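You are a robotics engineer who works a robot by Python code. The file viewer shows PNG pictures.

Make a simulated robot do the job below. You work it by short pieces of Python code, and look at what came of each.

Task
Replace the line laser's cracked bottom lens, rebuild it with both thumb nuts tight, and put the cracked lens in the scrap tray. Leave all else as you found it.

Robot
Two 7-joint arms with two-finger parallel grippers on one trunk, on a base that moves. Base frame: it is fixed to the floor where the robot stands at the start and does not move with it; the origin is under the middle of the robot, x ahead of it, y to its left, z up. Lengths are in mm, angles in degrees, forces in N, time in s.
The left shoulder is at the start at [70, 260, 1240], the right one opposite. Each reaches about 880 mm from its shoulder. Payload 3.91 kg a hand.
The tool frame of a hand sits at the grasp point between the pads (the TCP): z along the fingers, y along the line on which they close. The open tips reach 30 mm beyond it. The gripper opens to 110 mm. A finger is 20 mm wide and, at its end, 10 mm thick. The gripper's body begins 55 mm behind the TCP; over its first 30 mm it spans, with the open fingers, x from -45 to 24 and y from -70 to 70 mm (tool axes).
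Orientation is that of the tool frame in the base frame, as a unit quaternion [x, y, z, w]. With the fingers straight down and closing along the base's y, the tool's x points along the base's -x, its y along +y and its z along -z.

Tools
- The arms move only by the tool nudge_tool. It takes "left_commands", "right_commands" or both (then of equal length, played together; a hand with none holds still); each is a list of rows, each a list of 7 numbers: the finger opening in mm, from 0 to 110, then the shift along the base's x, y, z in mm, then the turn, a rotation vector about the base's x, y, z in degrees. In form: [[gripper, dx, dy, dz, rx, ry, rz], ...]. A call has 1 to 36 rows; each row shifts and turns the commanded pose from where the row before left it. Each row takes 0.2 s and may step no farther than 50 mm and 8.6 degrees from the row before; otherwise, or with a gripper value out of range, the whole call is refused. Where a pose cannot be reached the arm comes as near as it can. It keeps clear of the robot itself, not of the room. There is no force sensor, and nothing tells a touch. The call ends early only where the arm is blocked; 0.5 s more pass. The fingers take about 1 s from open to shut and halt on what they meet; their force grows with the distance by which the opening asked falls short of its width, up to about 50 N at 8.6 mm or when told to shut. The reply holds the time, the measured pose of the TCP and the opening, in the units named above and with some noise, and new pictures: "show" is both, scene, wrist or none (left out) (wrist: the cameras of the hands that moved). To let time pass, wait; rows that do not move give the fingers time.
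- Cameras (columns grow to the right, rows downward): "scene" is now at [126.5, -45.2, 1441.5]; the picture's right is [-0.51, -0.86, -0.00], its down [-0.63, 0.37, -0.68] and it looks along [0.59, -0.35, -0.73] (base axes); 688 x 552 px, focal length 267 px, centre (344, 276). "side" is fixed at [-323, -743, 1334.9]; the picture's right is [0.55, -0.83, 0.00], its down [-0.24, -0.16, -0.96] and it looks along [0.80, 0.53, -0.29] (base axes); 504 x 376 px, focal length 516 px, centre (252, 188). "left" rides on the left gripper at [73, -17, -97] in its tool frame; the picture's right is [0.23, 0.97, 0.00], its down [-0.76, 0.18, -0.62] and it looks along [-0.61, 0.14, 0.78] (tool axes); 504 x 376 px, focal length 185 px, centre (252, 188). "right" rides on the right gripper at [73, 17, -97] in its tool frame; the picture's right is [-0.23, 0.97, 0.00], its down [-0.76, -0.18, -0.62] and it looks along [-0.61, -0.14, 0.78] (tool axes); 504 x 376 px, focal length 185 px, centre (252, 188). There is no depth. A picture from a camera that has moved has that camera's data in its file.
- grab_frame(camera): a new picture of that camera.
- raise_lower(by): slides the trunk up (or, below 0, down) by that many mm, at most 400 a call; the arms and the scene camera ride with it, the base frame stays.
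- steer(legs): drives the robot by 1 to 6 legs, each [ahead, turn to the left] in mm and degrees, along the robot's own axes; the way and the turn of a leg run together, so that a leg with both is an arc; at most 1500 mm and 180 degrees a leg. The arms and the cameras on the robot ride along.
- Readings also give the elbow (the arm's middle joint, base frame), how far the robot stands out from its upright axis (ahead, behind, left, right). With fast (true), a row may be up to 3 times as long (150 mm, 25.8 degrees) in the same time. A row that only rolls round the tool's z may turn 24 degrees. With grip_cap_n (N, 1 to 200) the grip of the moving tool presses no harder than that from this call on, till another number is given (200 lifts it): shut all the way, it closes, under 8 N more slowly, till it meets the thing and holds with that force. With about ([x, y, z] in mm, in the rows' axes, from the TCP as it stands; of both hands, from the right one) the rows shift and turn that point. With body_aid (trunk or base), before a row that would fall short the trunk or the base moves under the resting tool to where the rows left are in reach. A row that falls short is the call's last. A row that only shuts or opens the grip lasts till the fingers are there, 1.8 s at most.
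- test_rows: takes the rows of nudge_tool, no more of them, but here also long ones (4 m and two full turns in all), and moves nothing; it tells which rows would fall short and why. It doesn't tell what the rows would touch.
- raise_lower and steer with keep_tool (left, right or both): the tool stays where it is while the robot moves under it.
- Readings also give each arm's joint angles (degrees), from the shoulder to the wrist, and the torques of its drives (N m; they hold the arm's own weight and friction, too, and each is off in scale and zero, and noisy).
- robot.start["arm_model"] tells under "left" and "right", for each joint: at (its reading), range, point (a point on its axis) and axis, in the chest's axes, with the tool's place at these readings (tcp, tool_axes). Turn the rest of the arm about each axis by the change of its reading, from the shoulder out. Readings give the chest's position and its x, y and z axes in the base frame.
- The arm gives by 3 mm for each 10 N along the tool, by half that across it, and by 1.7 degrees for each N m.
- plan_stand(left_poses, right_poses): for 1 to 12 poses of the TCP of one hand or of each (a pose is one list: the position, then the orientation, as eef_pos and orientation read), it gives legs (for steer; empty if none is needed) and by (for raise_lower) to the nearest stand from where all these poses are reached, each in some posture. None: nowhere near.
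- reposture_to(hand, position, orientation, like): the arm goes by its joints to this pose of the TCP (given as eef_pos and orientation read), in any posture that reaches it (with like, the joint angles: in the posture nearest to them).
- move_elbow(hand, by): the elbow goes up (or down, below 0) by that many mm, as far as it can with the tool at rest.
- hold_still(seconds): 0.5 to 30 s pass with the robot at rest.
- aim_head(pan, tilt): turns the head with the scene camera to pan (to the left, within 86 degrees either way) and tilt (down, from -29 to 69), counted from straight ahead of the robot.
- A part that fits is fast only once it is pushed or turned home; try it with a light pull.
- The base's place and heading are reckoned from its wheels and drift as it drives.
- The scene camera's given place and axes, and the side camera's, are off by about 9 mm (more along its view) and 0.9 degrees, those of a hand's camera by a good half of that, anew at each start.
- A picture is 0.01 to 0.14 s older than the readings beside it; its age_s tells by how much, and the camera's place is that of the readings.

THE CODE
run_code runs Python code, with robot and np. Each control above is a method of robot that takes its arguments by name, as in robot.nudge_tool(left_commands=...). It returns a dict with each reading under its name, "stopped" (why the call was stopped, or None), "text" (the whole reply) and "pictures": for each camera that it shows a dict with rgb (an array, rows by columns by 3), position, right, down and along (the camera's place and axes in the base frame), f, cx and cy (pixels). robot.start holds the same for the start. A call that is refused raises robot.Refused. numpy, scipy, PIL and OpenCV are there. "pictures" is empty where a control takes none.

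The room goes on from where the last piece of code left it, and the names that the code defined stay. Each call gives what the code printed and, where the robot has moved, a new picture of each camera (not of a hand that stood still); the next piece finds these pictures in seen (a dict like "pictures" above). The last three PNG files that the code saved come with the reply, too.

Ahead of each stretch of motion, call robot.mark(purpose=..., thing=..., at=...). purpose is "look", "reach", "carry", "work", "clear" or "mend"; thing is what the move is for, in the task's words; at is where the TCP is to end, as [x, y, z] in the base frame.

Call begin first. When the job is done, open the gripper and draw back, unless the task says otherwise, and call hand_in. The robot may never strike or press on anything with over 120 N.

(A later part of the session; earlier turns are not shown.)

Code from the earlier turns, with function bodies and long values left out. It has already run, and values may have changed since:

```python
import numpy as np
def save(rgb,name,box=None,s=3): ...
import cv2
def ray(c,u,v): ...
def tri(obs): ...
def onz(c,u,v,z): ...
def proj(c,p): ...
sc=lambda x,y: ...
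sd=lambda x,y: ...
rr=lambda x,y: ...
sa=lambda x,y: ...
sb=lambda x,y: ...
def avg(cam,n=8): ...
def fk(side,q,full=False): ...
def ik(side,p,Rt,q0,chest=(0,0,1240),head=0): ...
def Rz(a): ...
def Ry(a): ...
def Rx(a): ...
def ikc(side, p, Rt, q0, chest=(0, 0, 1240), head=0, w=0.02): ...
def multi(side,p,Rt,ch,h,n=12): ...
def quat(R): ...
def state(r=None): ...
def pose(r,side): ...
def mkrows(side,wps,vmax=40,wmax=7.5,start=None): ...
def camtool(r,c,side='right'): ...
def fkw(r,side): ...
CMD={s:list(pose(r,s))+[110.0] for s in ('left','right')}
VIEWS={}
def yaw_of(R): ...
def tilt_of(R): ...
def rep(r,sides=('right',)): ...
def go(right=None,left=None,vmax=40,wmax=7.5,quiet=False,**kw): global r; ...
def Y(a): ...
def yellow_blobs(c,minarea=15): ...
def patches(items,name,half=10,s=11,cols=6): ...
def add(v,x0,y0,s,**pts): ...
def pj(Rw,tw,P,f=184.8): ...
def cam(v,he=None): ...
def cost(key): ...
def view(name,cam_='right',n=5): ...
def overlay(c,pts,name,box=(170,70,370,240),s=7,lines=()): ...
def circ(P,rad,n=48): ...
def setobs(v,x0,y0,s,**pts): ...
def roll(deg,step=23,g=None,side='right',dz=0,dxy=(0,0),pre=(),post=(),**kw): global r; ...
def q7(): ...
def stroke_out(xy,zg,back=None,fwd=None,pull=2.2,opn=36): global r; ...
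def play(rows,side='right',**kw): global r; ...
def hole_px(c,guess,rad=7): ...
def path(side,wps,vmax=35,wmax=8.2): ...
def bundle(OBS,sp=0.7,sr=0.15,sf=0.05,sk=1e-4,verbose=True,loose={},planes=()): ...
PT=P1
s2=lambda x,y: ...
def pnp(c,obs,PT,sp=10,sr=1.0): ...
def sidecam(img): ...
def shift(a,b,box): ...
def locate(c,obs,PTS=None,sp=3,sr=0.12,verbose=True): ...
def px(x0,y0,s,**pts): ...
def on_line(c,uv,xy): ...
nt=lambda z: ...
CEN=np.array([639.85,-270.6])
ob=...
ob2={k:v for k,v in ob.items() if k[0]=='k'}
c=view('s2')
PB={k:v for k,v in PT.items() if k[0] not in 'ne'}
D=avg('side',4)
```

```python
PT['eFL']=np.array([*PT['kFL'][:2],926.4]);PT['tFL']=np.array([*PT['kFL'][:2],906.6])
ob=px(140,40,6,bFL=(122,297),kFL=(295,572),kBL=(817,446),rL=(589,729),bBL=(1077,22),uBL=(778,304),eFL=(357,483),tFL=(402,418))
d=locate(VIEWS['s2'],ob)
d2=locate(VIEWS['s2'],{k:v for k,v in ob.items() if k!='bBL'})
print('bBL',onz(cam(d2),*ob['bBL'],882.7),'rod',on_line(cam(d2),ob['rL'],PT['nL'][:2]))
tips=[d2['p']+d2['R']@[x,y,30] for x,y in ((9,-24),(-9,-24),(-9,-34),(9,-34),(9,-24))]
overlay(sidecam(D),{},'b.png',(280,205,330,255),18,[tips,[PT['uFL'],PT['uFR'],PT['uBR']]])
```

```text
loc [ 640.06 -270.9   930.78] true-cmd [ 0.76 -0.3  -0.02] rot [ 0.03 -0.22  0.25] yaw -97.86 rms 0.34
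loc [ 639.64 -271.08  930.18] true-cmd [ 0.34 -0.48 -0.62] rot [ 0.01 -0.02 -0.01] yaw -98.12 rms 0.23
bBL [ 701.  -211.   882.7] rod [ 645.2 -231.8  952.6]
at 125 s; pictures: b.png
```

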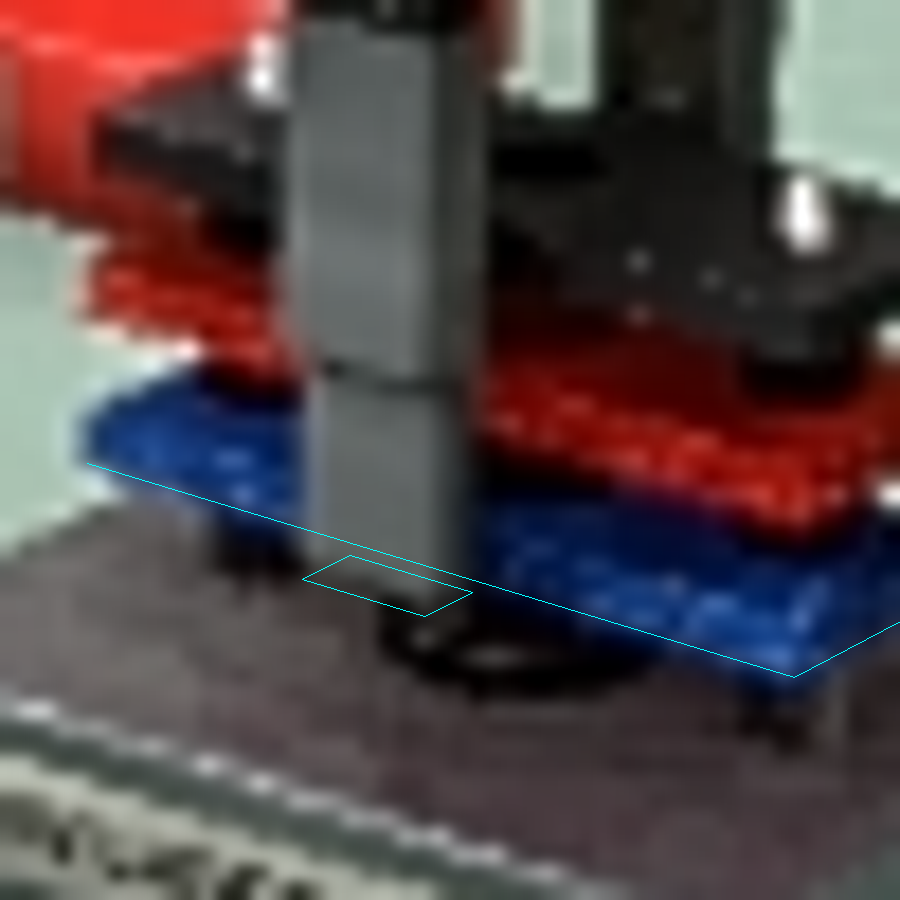

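```python
PT['bBL']=np.array([701.2,-210.9,882.7])
robot.mark(purpose='carry',thing="plate stack, off the posts and to the mat",at=[700,-470,888])
play([[0,0,0,0,0,0,0]],grip_cap_n=35)
c3=view('s3')
play([[0,0,0,2,0,0,0]]*4)
c=view('s4');print(c['pk']-c['pc'])
print('stack shift',shift(c3,c,(195,100,280,135)),'base shift',shift(c3,c,(275,45,325,115)),'closing',shift(VIEWS['s2'],c3,(195,100,280,135)))
overlay(cam(c),PB,'a.png',(140,40,380,260),6)
D=avg('side',4);save(D['rgb'],'b.png',(265,170,365,280),9)
```

```text
t=126.1 right p=[ 638.9 -270.9  932.6] d=[-0.4 -0.3  1.8] yaw=-98.0 dyaw=[-0.1  0.2 -0.1] w=39.9 q=[99.4, -0.9, -116.2, 84.4, -64.7, 12.0, -92.4] tq=[22.29, 0.26, 9.92, -3.26, -0.04, -0.11, -0.24] stop=None
t=127.2 right p=[ 639.  -270.6  938.3] d=[-0.3  0.  -0.5] yaw=-98.0 dyaw=[-0.1  0.2 -0.1] w=39.9 q=[100.1, -0.7, -115.8, 84.8, -65.1, 12.5, -92.1] tq=[22.73, 1.82, 10.59, -3.07, -0.01, -0.1, -0.21] stop=None
[-0.1  0.5 -1.4]
stack shift ([0.009999999776482582, -0.019999999552965164], 0.998) base shift ([-2.0199999809265137, -2.009999990463257], 0.89) closing ([0.7400000095367432, 0.17000000178813934], 0.991)
at 127 s; pictures: scene, right, side, a.png, b.png
```

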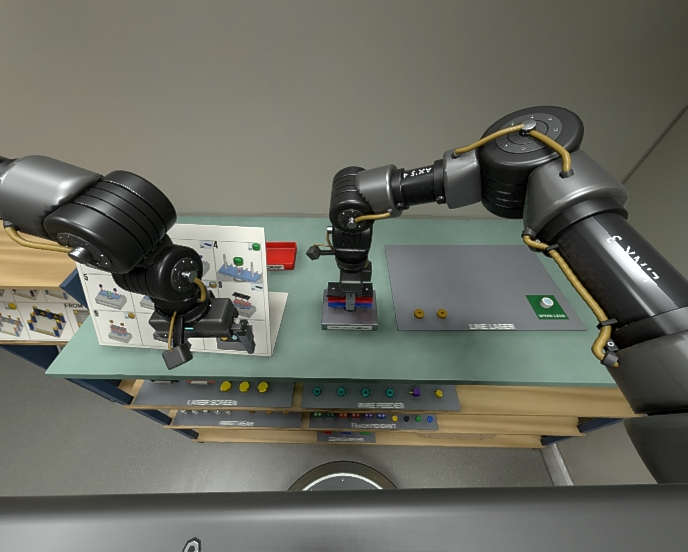

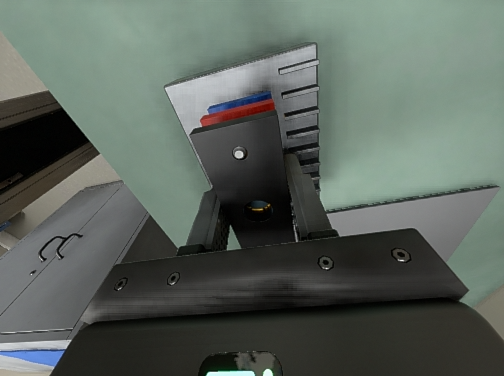

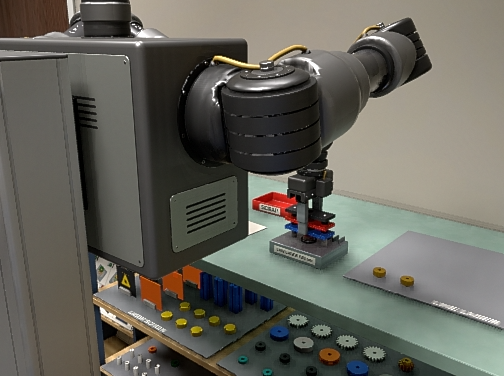

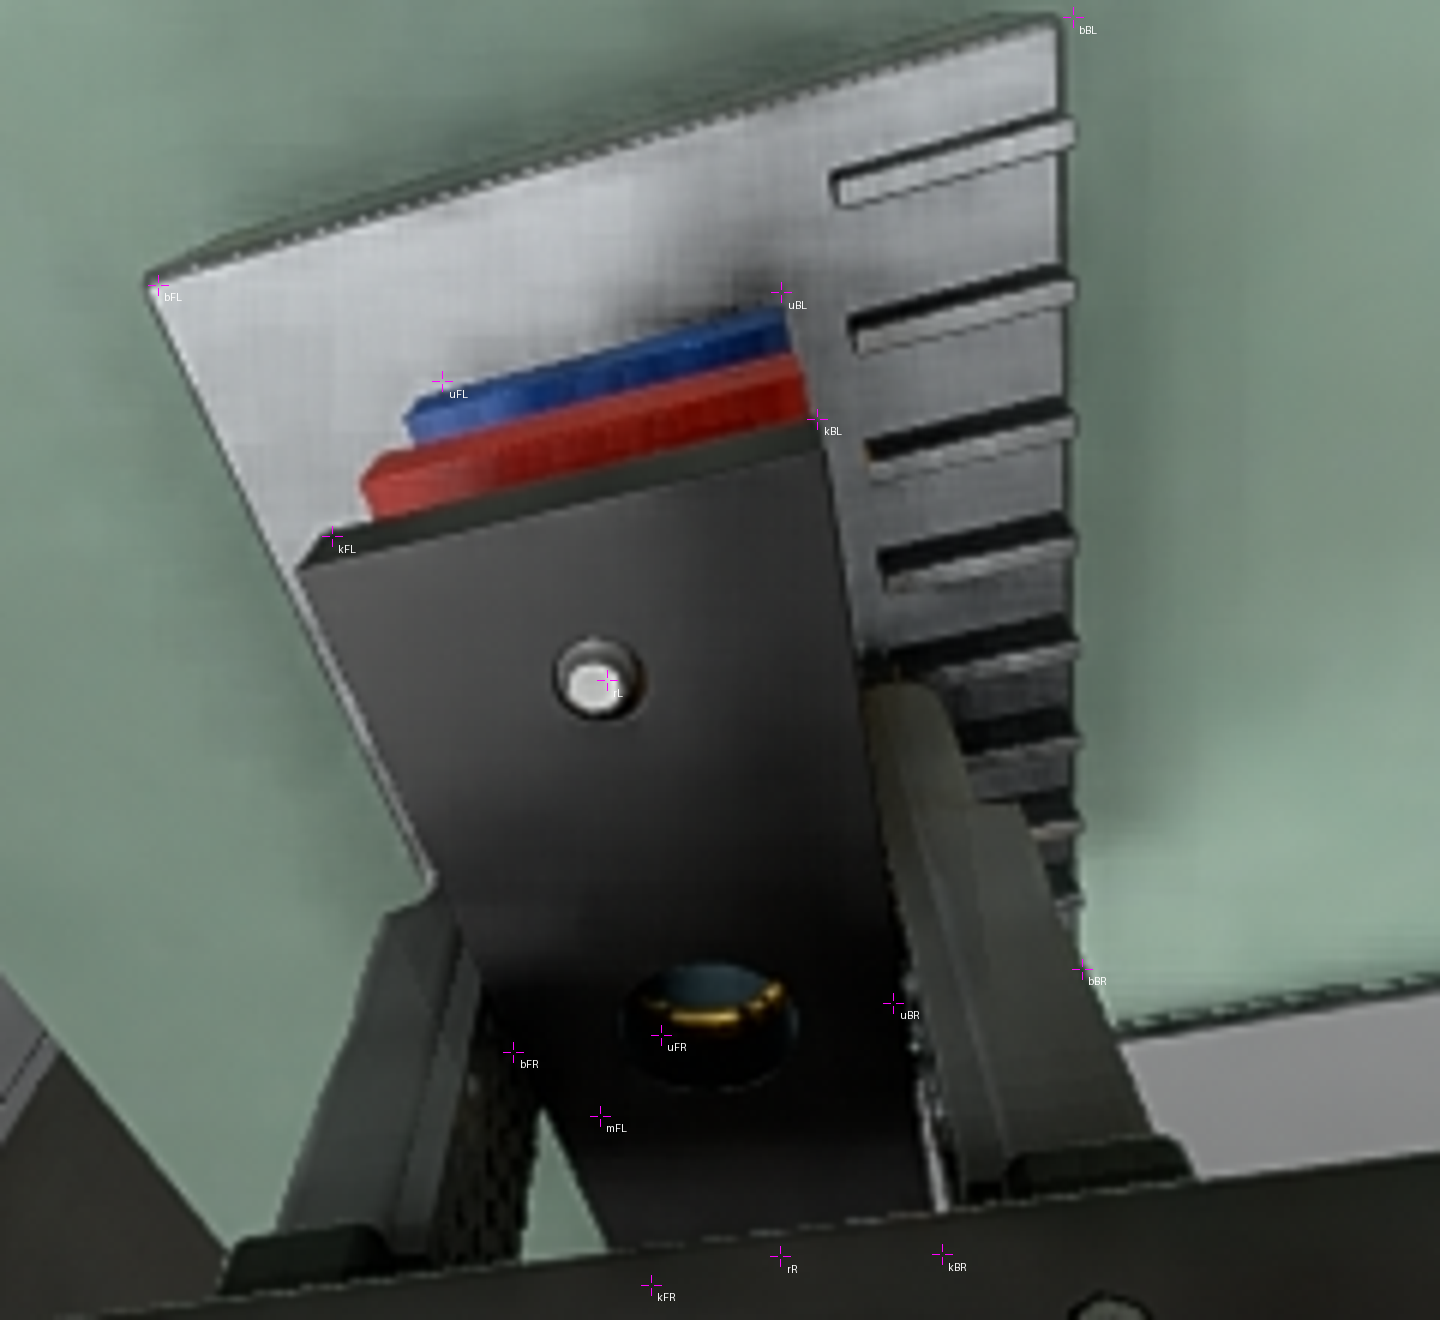

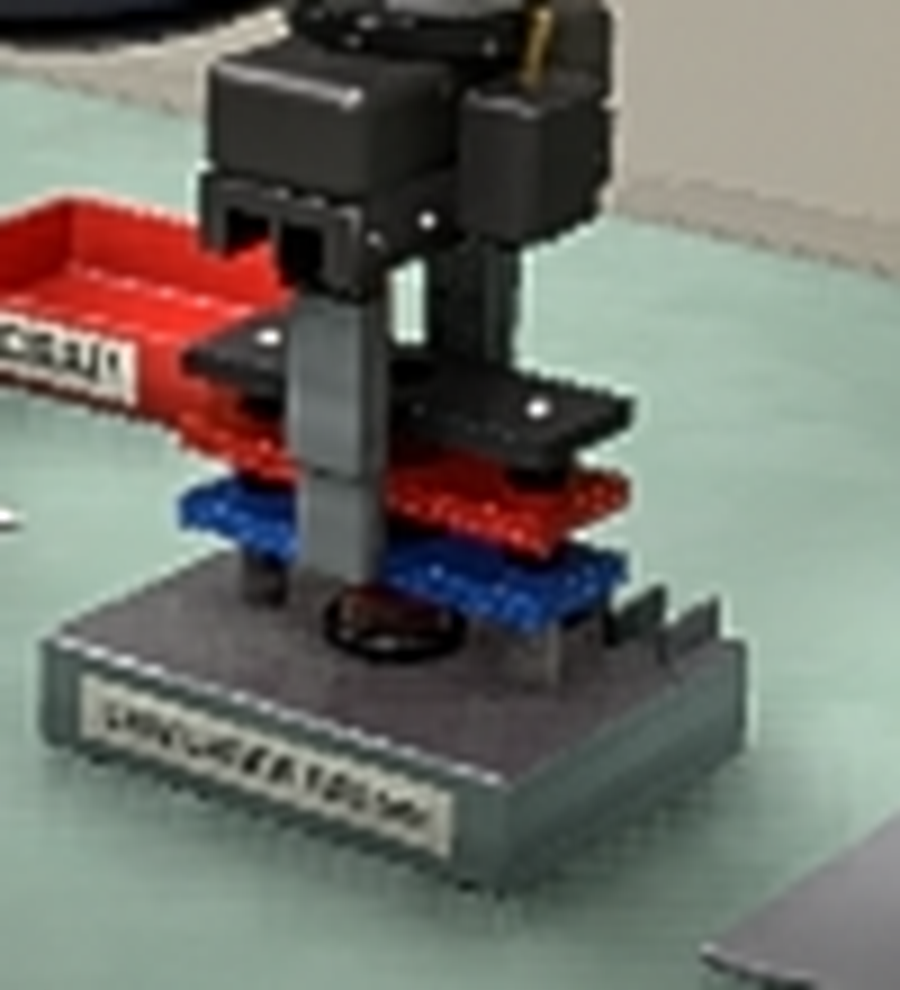

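```python
play(path('right',[((639.3,-270.6,980),0,0,6)]))
c5=view('s5',n=8);print(c5['pk']-c5['pc'],shift(c3,c5,(195,100,280,135)));D5=avg('side',5)
play(path('right',[((639.3,-270.6,992),0,0,3)]))
c6=view('s6',n=8);print(c6['pk']-c6['pc'],shift(c3,c6,(195,100,280,135)));D6=avg('side',5)
overlay(cam(c5),{k:PT[k] for k in('bFL','bBL','bFR','bBR','mFL')},'a.png',(160,30,360,230),6)
overlay(cam(c6),{k:PT[k] for k in('bFL','bBL','bFR','bBR','mFL')},'c.png',(160,30,360,230),6)
save(np.concatenate([D5['rgb'][165:275,265:360],D6['rgb'][165:275,265:360]],1),'b.png',None,8)
```

```text
t=128.8 right p=[ 639.1 -269.1  981. ] d=[-0.2  1.5  1. ] yaw=-98.1 dyaw=[-0.1  0.1 -0.2] w=39.9 q=[104.5, 0.0, -113.3, 86.5, -67.7, 15.9, -91.4] tq=[21.92, 1.18, 10.46, -3.58, 0.03, -0.12, -0.29] stop=None
[ 0.6 -0.5 -0.7] ([-0.27000001072883606, 0.07000000029802322], 0.946)
t=129.8 right p=[ 638.6 -269.6  991.9] d=[-0.7  1.  -0.1] yaw=-98.0 dyaw=[-0.1  0.1 -0.1] w=39.9 q=[106.4, -0.1, -113.8, 87.1, -67.1, 17.7, -90.8] tq=[22.29, 2.01, 10.81, -3.51, -0.03, -0.08, -0.24] stop=None
[-0.3  1.1 -1.3] ([-0.18000000715255737, 0.05000000074505806], 0.917)
at 130 s; pictures: scene, right, side, a.png, c.png, b.png
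```

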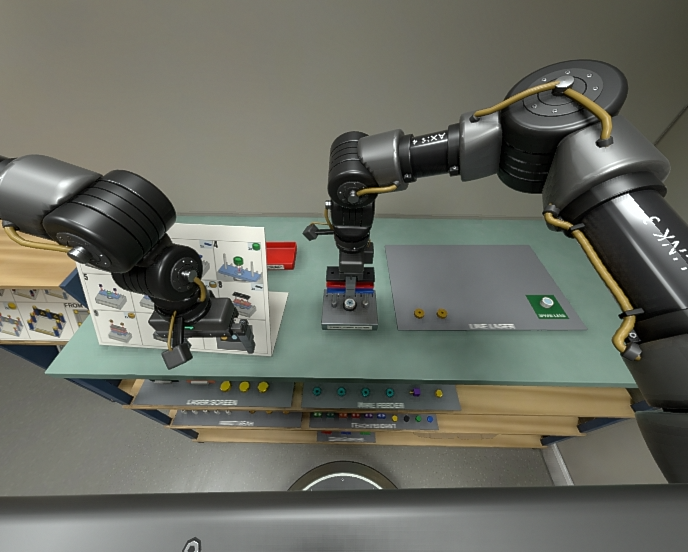

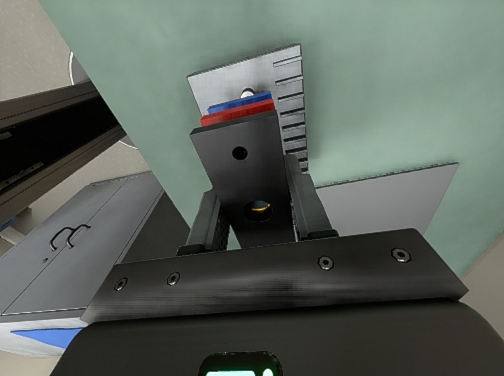

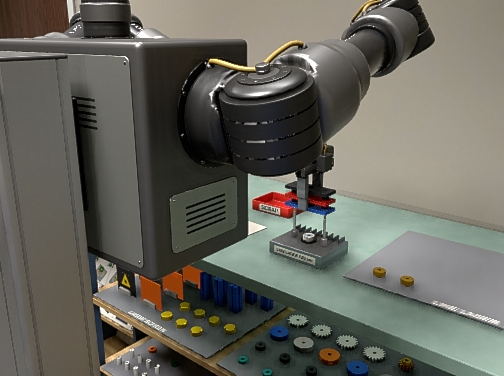

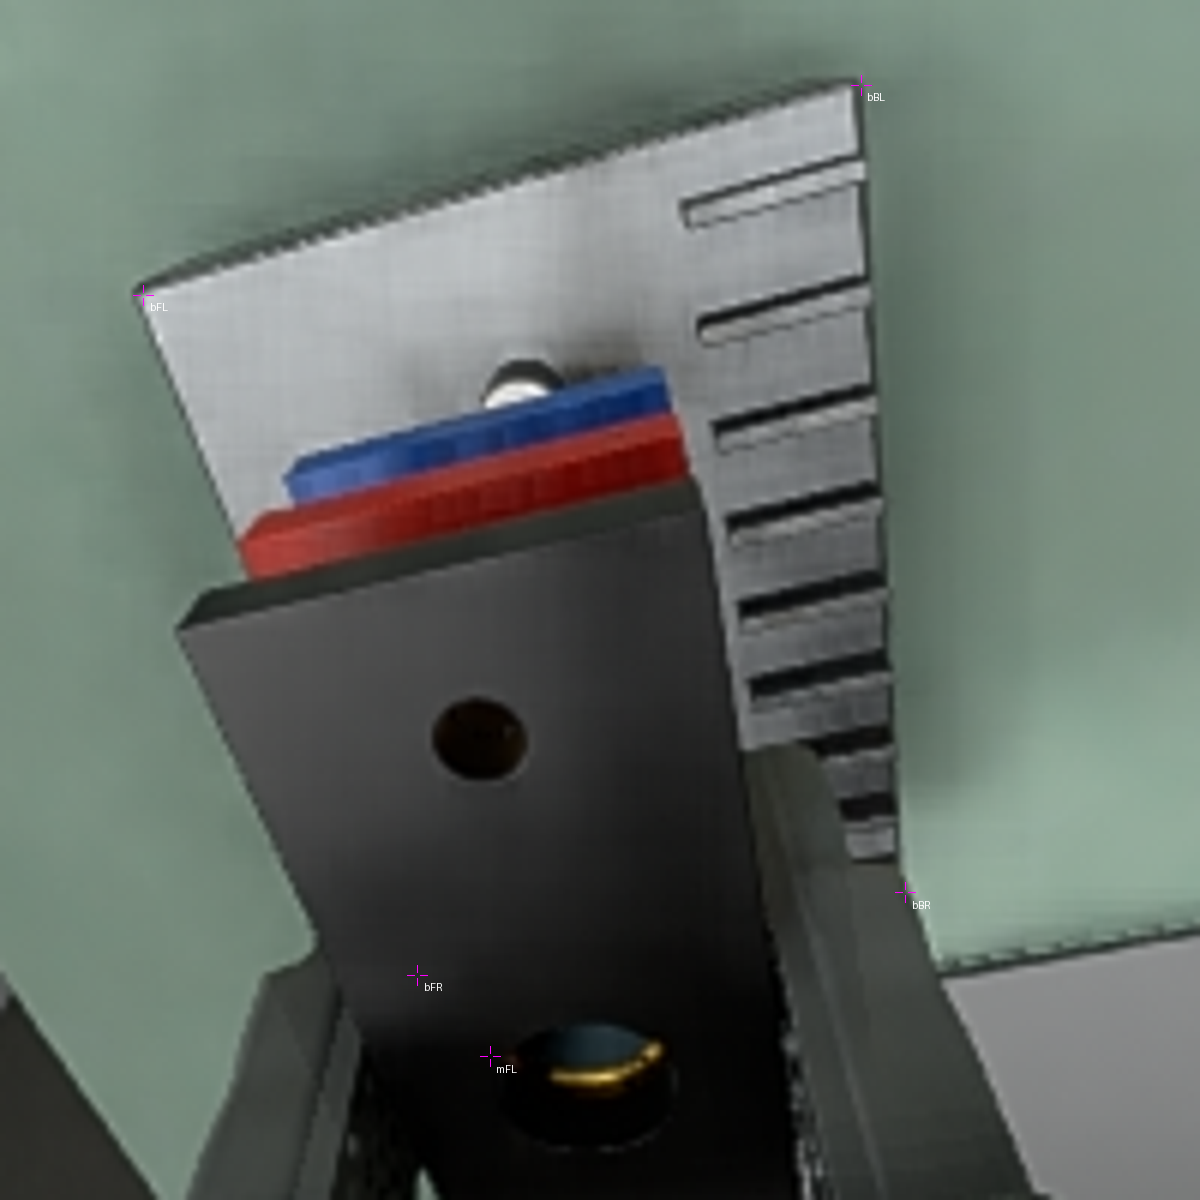

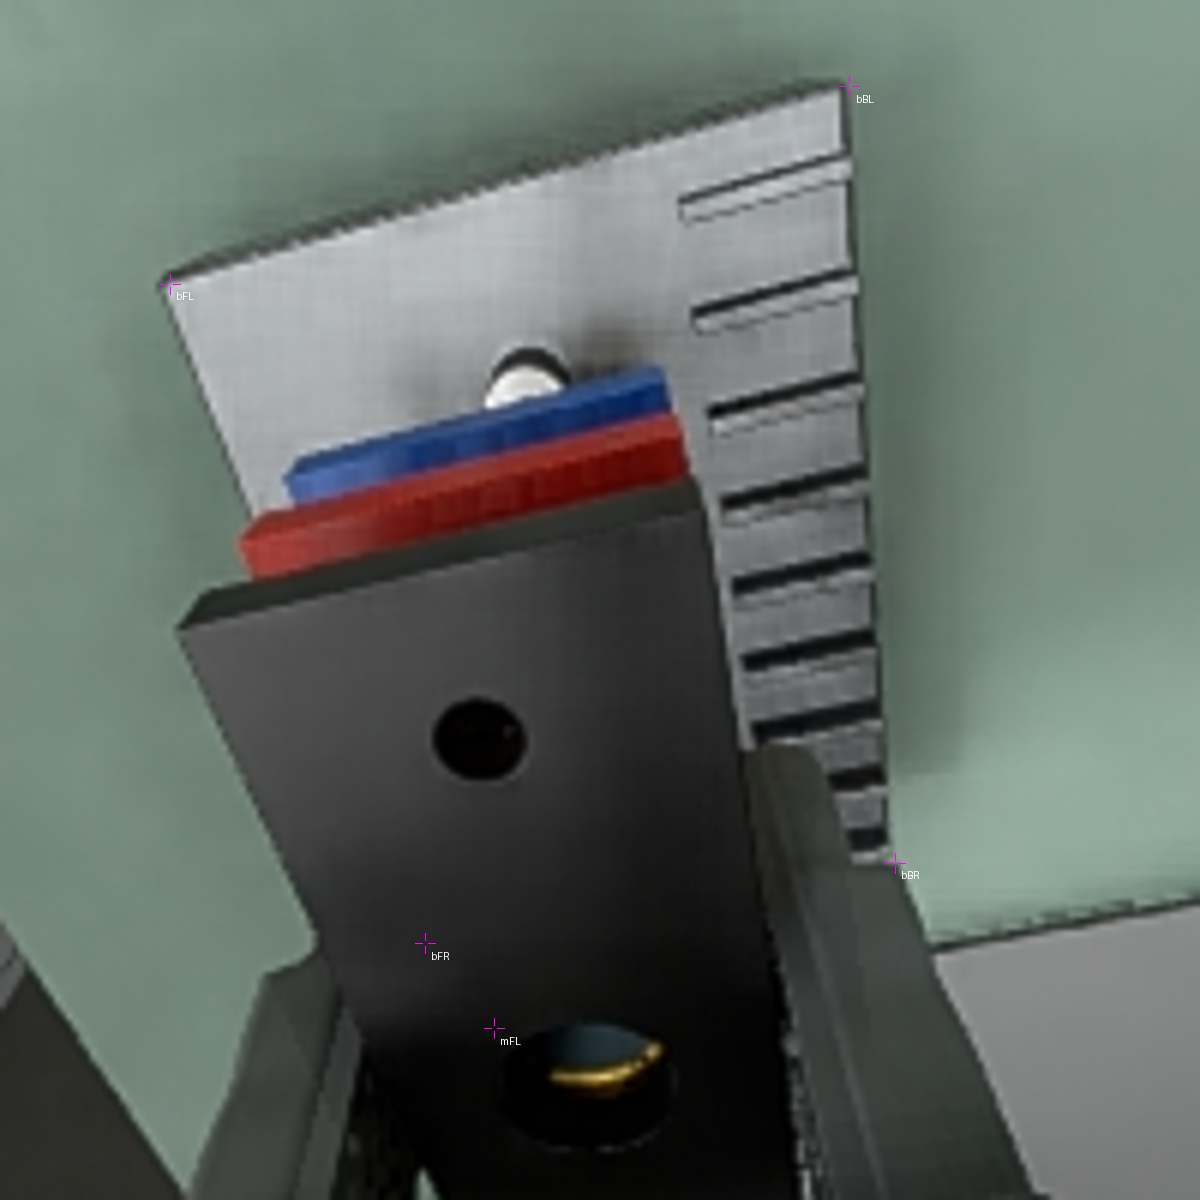

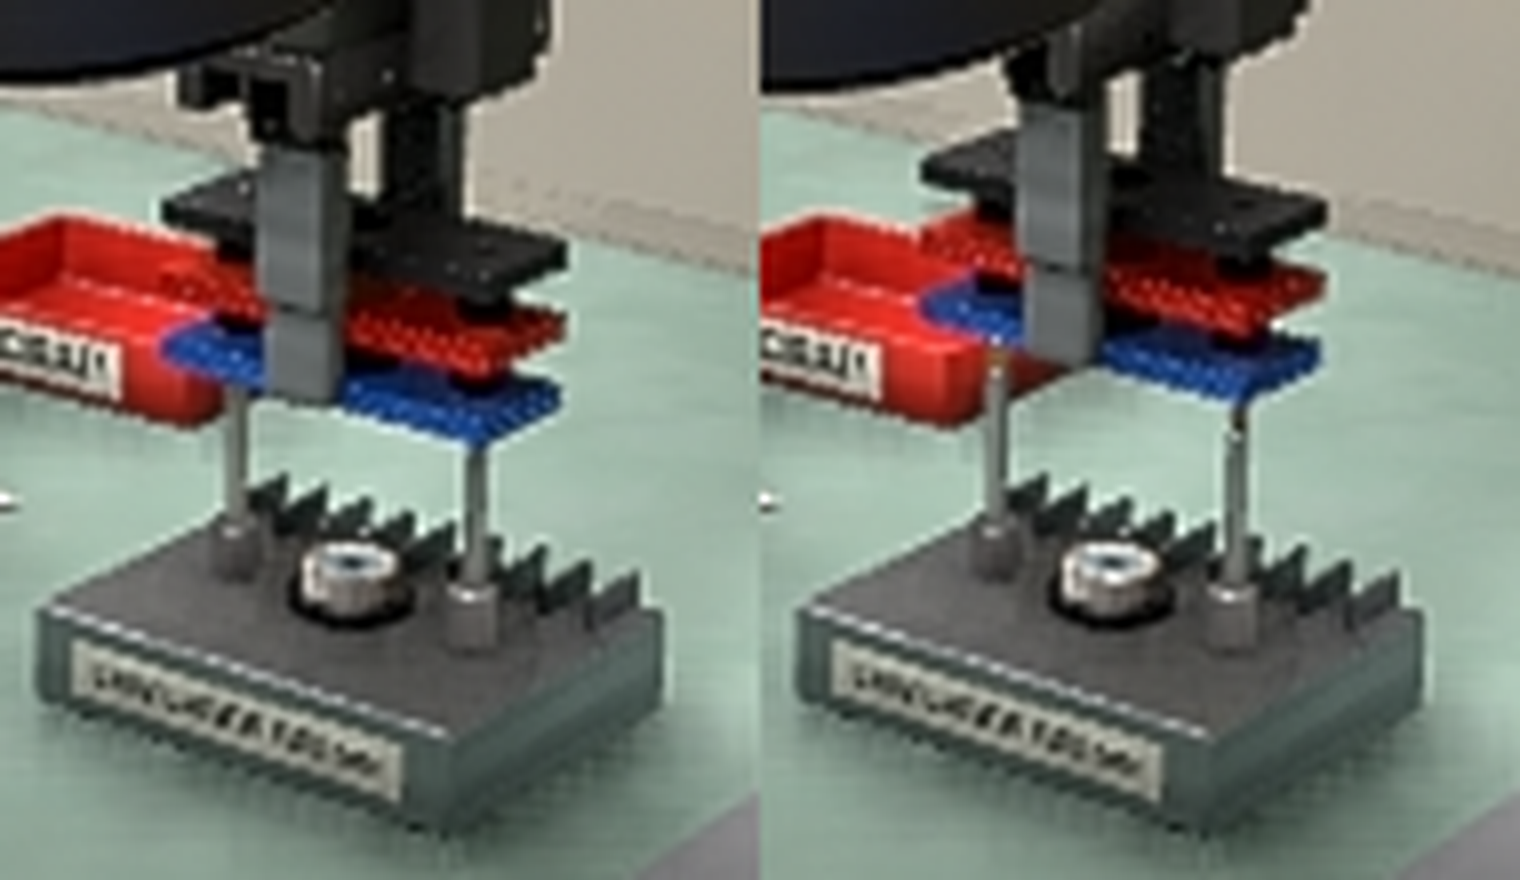

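```python
def smooth(pts,n,g,dyaw=0,side='right'):
    """rows along a rounded polyline with ease in and out"""
    P=np.array([CMD[side][0]]+[np.array(p,float) for p in pts])
    for it in range(4):
        Q=[P[0]]
        for i in range(len(P)-1):
            a,b=P[i],P[i+1]
            if i>0: Q.append(0.75*a+0.25*b)
            if i<len(P)-2: Q.append(0.25*a+0.75*b)
        P=np.array(Q+[P[-1]])
    s=np.r_[0,np.cumsum(np.linalg.norm(np.diff(P,axis=0),axis=1))]
    u=np.linspace(0,1,n+1);e=0.25*u+0.75*(0.5-0.5*np.cos(np.pi*u))
    W=np.array([np.interp(e*s[-1],s,P[:,k]) for k in range(3)]).T
    return [[g,*dd,0,0,dyaw/n] for dd in np.diff(W,axis=0)]
STK=np.array([690,-472.])
rows=smooth([(639.3,-270.6,1015),(660,-360,1012),(*STK,1000),(*STK,897)],18,0)+[[0,0,0,-2,0,0,0]]*4
P_=np.cumsum(np.array(rows)[:,1:4],0)+CMD['right'][0];print(P_[:12])
play(rows)
c7=view('s7',n=4);print(c7['pk']-c7['pc'],shift(c3,c7,(215,120,265,170)))
D=avg('side',4)
overlay(cam(c7),{'nR':np.array([605.3,-447,871]),'mFL':PT['mFL']},'a.png',(60,40,380,260),4.5)
save(D['rgb'],'b.png',(370,200,480,300),9)
```

```text
[[ 639.3 -270.6  998. ]
 [ 639.8 -272.7 1007.1]
 [ 642.4 -283.9 1012.2]
 [ 645.9 -299.2 1013.6]
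 [ 650.1 -317.2 1013.4]
 [ 654.9 -337.3 1012.5]
 [ 660.2 -359.1 1011.1]
 [ 666.  -382.  1009.3]
 [ 672.2 -405.4 1007.1]
 [ 678.4 -428.6 1003.9]
 [ 684.1 -449.8  995.3]
 [ 688.  -464.5  979.2]]
t=134.6 right p=[ 689.3 -470.5  890.9] d=[-0.7  1.5  1.9] yaw=-98.0 dyaw=[-0.1  0.2 -0.1] w=39.9 q=[97.0, 18.2, -125.3, 77.8, -58.9, 13.3, -116.9] tq=[23.19, -0.72, 9.69, -3.35, 0.08, -0.1, -0.32] stop=None
Traceback (most recent call last):
  File "code51", line 20, in <module>
    c7=view('s7',n=4);print(c7['pk']-c7['pc'],shift(c3,c7,(215,120,265,170)))
                                              ~~~~~^^^^^^^^^^^^^^^^^^^^^^^^^
  File "code35", line 7, in shift
    cc,W=cv2.findTransformECC(T,B,W,cv2.MOTION_TRANSLATION,(3,200,1e-6),None,1)
         ~~~~~~~~~~~~~~~~~~~~^^^^^^^^^^^^^^^^^^^^^^^^^^^^^^^^^^^^^^^^^^^^^^^^^^
cv2.error: OpenCV(4.12.0) /io/opencv/modules/video/src/ecc.cpp:589: error: (-7:Iterations do not converge) The algorithm stopped before its convergence. The correlation is going to be minimized. Images may be uncorrelated or non-overlapped in function 'findTransformECC'
at 135 s; pictures: scene, right, side
```

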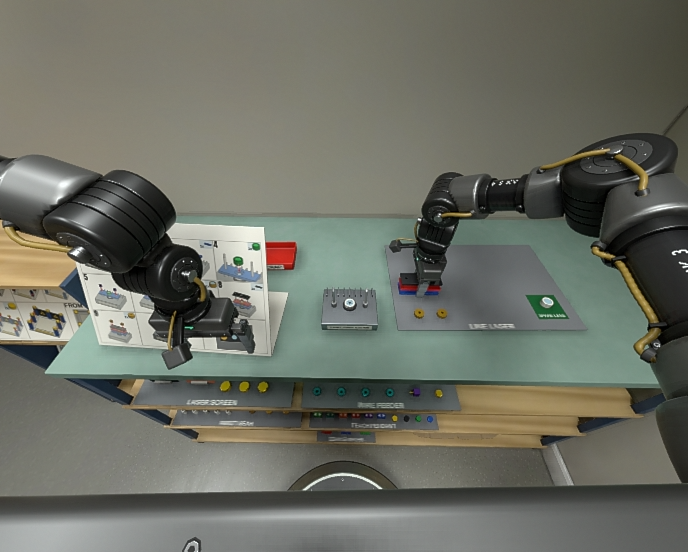

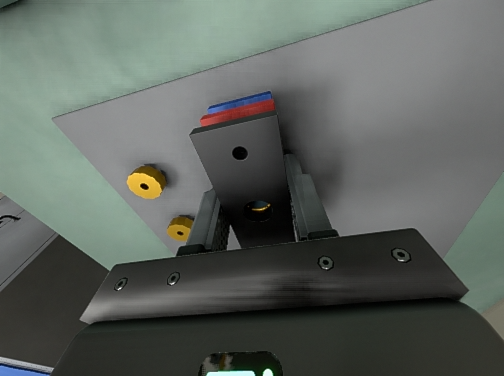

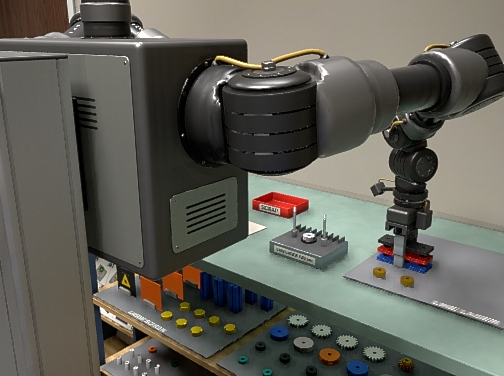

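```python
def shift(a,b,box,init=(0,0)):
    A=a['rgb'].mean(2).astype(np.float32);B=b['rgb'].mean(2).astype(np.float32)
    x0,y0,x1,y1=box;T=A[y0:y1,x0:x1];W=np.array([[1,0,x0+init[0]],[0,1,y0+init[1]]],np.float32)
    try: cc,W=cv2.findTransformECC(T,B,W,cv2.MOTION_TRANSLATION,(3,200,1e-6),None,1)
    except Exception as e: return None
    return [round(float(W[0,2]-x0),2),round(float(W[1,2]-y0),2),round(cc,3)]
c7=VIEWS['s7'];print(c7['pk']-c7['pc'],shift(c3,c7,(228,140,252,166)))
prev=c7
for k in range(3):
    play([[0,0,0,-1.8,0,0,0]])
    c=view('s8',n=4);sh=shift(prev,c,(120,155,172,205));print(sh,shift(prev,c,(40,105,75,135)),shift(c3,c,(228,140,252,166)));prev=c
    if abs(sh[0])<0.45: break
D=avg('side',4);save(D['rgb'],'b.png',(365,215,445,295),12)
```

```text
[-0.3  0.3  1.6] None
t=134.9 right p=[ 689.4 -470.5  890.9] d=[-0.6  1.5  3.7] yaw=-98.1 dyaw=[-0.1  0.2 -0.2] w=39.9 q=[97.0, 18.2, -125.3, 77.7, -58.9, 13.3, -117.0] tq=[21.74, -1.92, 8.48, -3.24, 0.16, -0.14, -0.31] stop=None
[-0.18, 0.05, 0.996] [-0.07, 0.04, 0.994] None
at 135 s; pictures: scene, side, b.png
```

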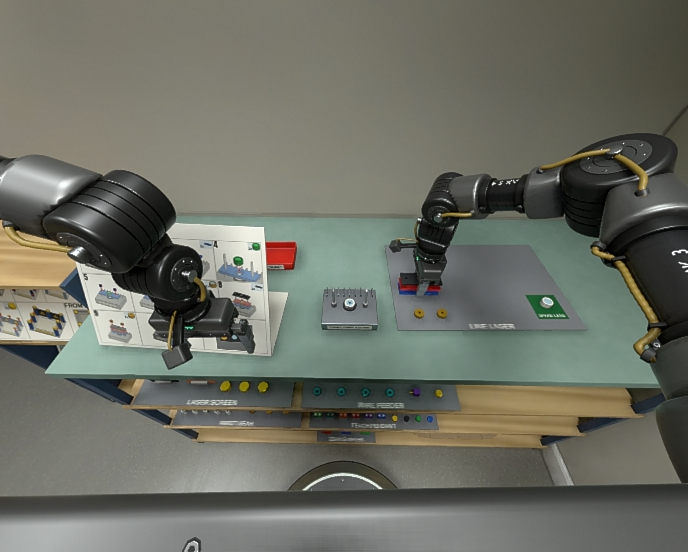

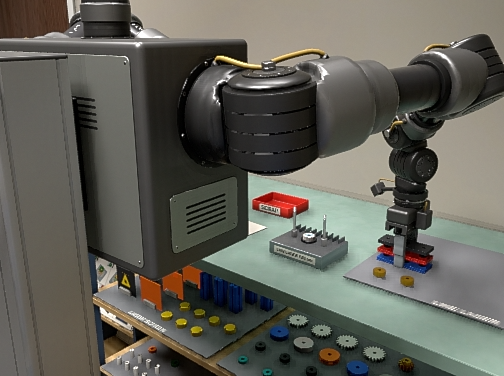

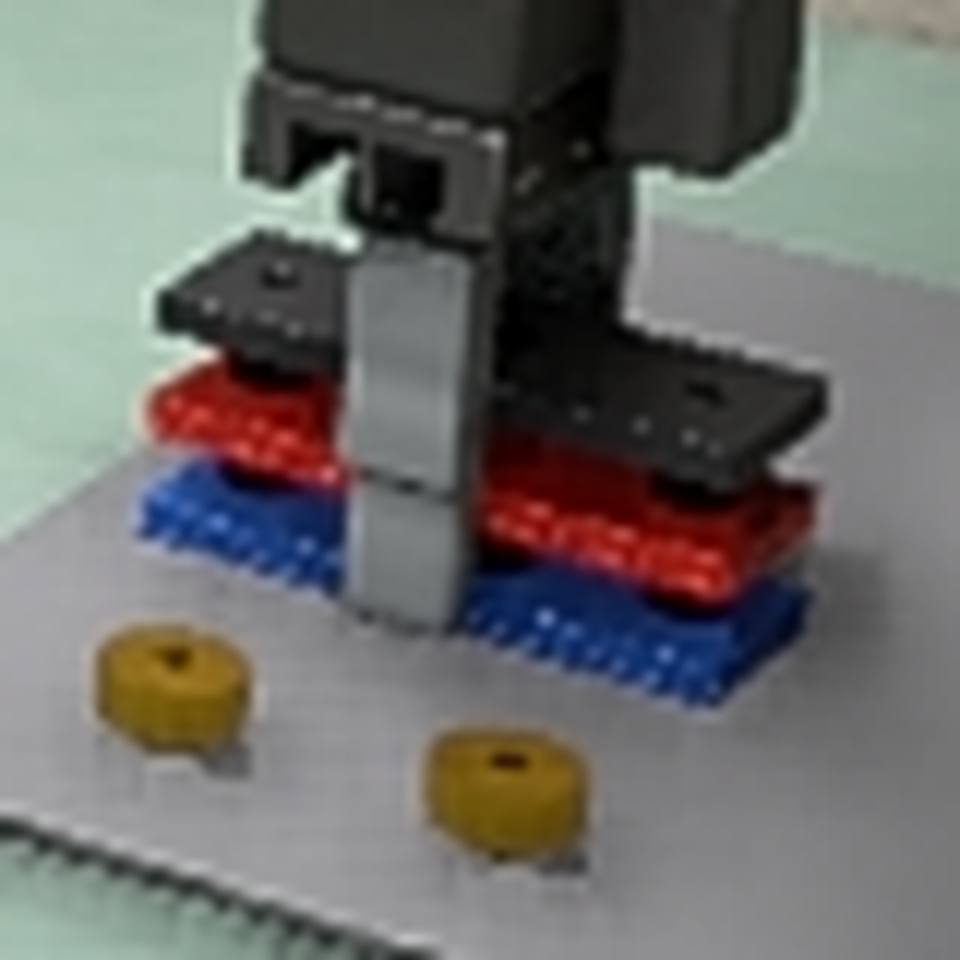

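```python
robot.mark(purpose='clear',thing="plate stack",at=[690,-472,960])
play([[0,-0.3,0.5,2.6,0,0,0],[0,0,0,0,0,0,0],[54,0,0,0,0,0,0]])
c9=view('s9',n=5);print(c9['pk']-c9['pc'],shift(prev,c9,(120,155,172,205)),shift(prev,c9,(185,88,285,140)))
def crop(c,box,g=0.75): return np.clip(255*(c['rgb'][box[1]:box[3],box[0]:box[2]]/255)**g,0,255)
B=(180,80,300,180)
save(np.concatenate([np.concatenate([crop(VIEWS['s2'],B),crop(c6,B)],1),np.concatenate([crop(prev,B),crop(c9,B)],1)],0),'a.png',None,6)
```

```text
t=136.0 right p=[ 689.1 -471.   889.1] d=[-0.6  0.5 -0.7] yaw=-98.0 dyaw=[-0.1  0.2 -0.1] w=53.9 q=[97.0, 18.3, -125.2, 77.9, -58.9, 13.2, -116.8] tq=[23.63, -0.43, 9.41, -2.99, 0.01, -0.07, -0.26] stop=None
[-1.7 -0.  -0.1] [0.87, 0.08, 0.996] [0.57, 0.12, 0.995]
at 136 s; pictures: scene, right, side, a.png
```

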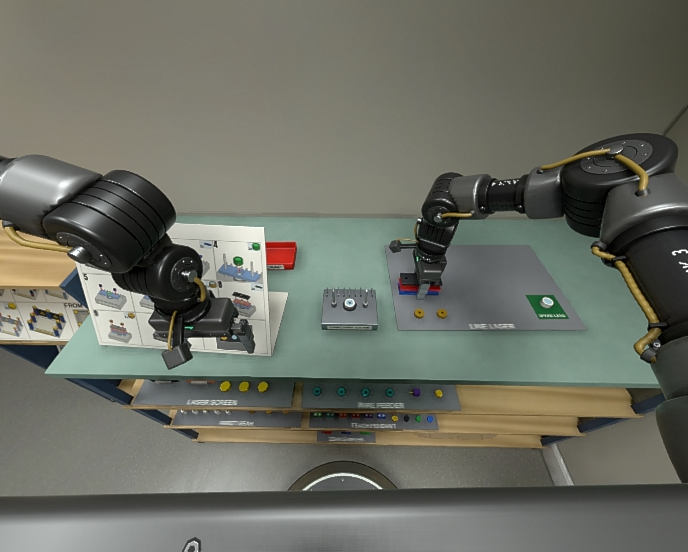

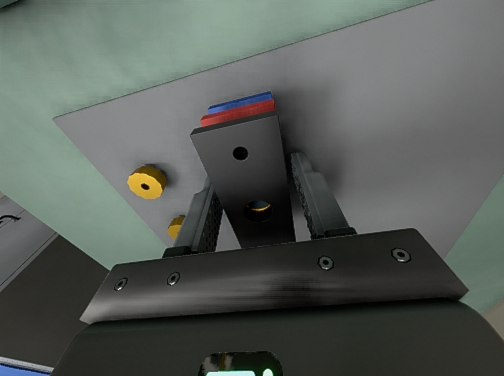

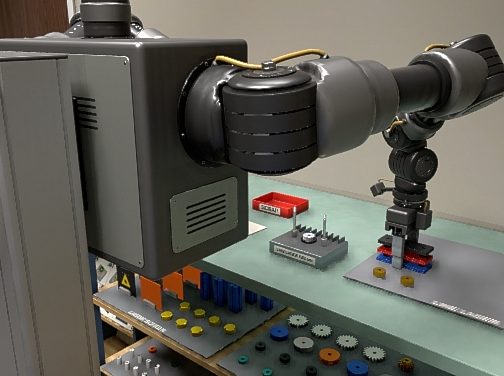

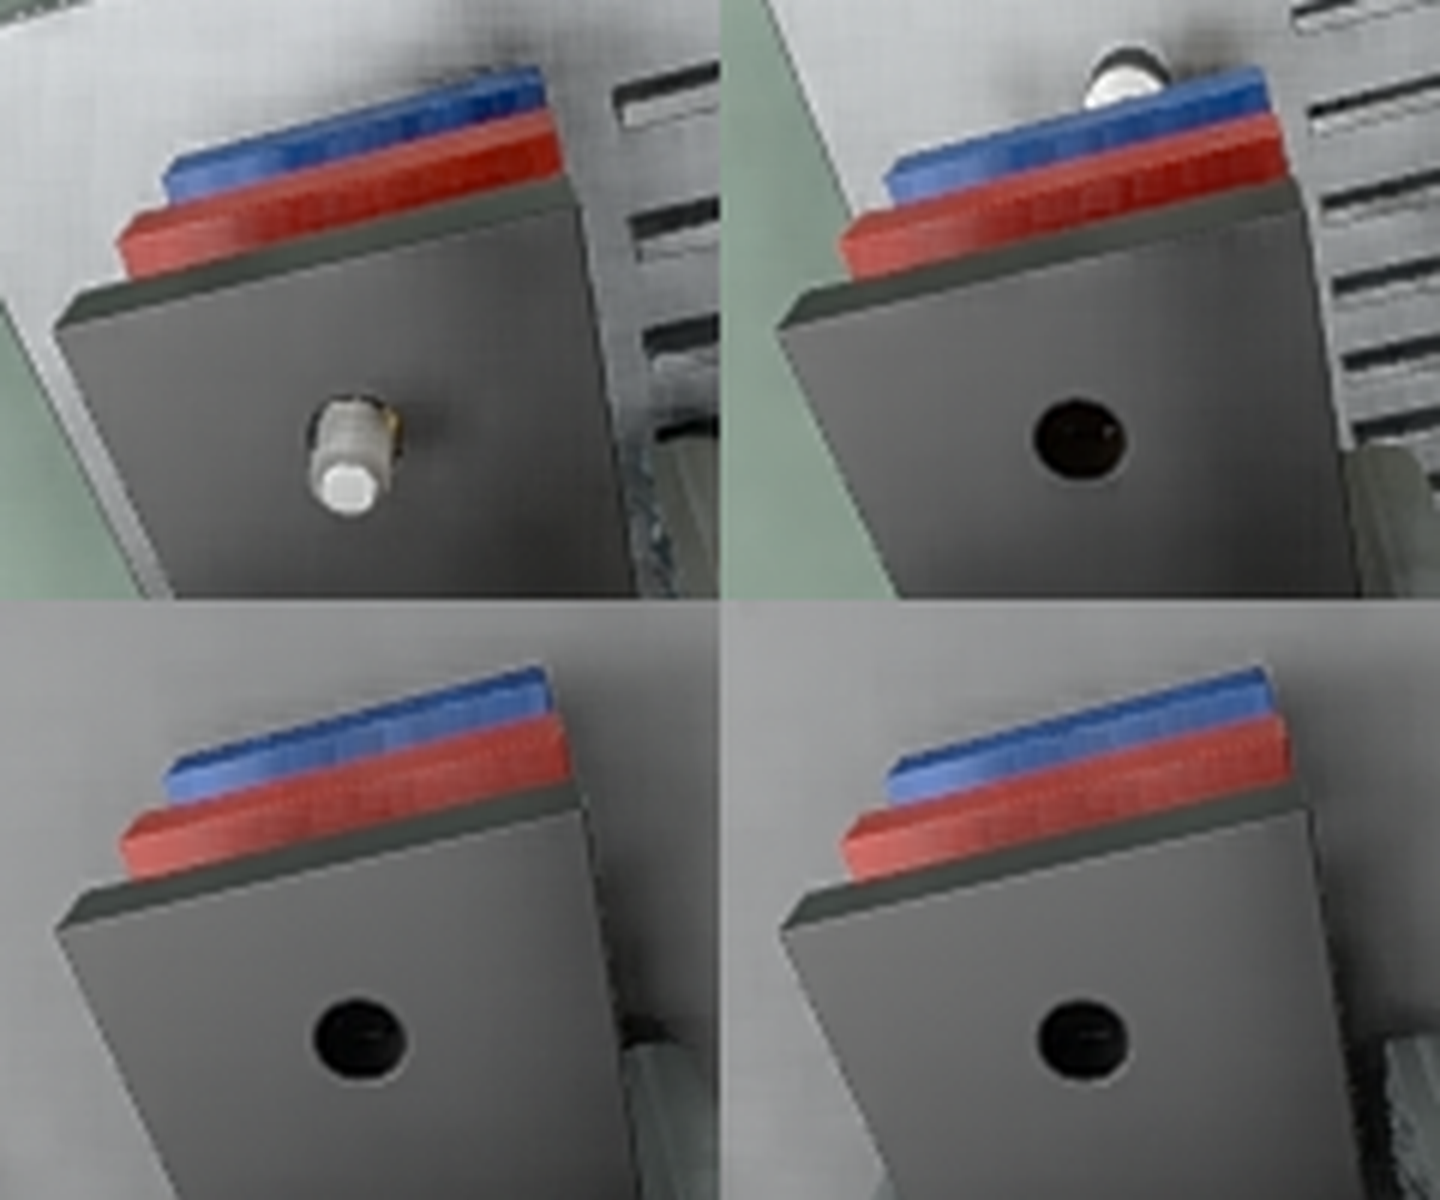

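```python
STKCMD=np.array(CMD['right'][0])
rows=[[54,0,0,15,0,0,0],[54,0,0,22,0,0,0],[54,0,0,25,0,0,0]]
play(rows)
robot.mark(purpose='reach',thing="cracked bottom lens",at=[639.5,-270.6,920])
play(smooth([(685,-455,1000),(650,-330,1012),(639.3,-270.6,1008),(639.3,-270.6,965)],11,40))
c=view('l1',n=6);print(c['pk']-c['pc'])
PB={k:PT[k] for k in('bFL','bBL','bFR','bBR','mFL','rL','rR')}
overlay(cam(c),PB,'a.png',(160,30,360,240),6)
D=avg('side',4);save(D['rgb'],'b.png',(275,195,350,265),13)
```

```text
t=137.2 right p=[ 689.1 -470.7  952.2] d=[-0.6  0.8  0.4] yaw=-98.0 dyaw=[-0.1  0.1 -0.1] w=53.9 q=[104.0, 19.3, -124.5, 82.0, -62.3, 17.2, -115.2] tq=[22.65, -2.0, 9.33, -3.76, -0.04, 0.0, -0.32] stop=None
t=140.0 right p=[ 639.3 -268.5  964.7] d=[ 0.   2.1 -0.3] yaw=-98.1 dyaw=[-0.1  0.1 -0.2] w=40.2 q=[103.5, -0.6, -115.2, 86.1, -65.7, 15.3, -91.1] tq=[21.62, 2.22, 10.05, -2.72, -0.01, -0.17, -0.25] stop=None
[ 1.1  1.2 -1.2]
at 140 s; pictures: scene, right, side, a.png, b.png
```

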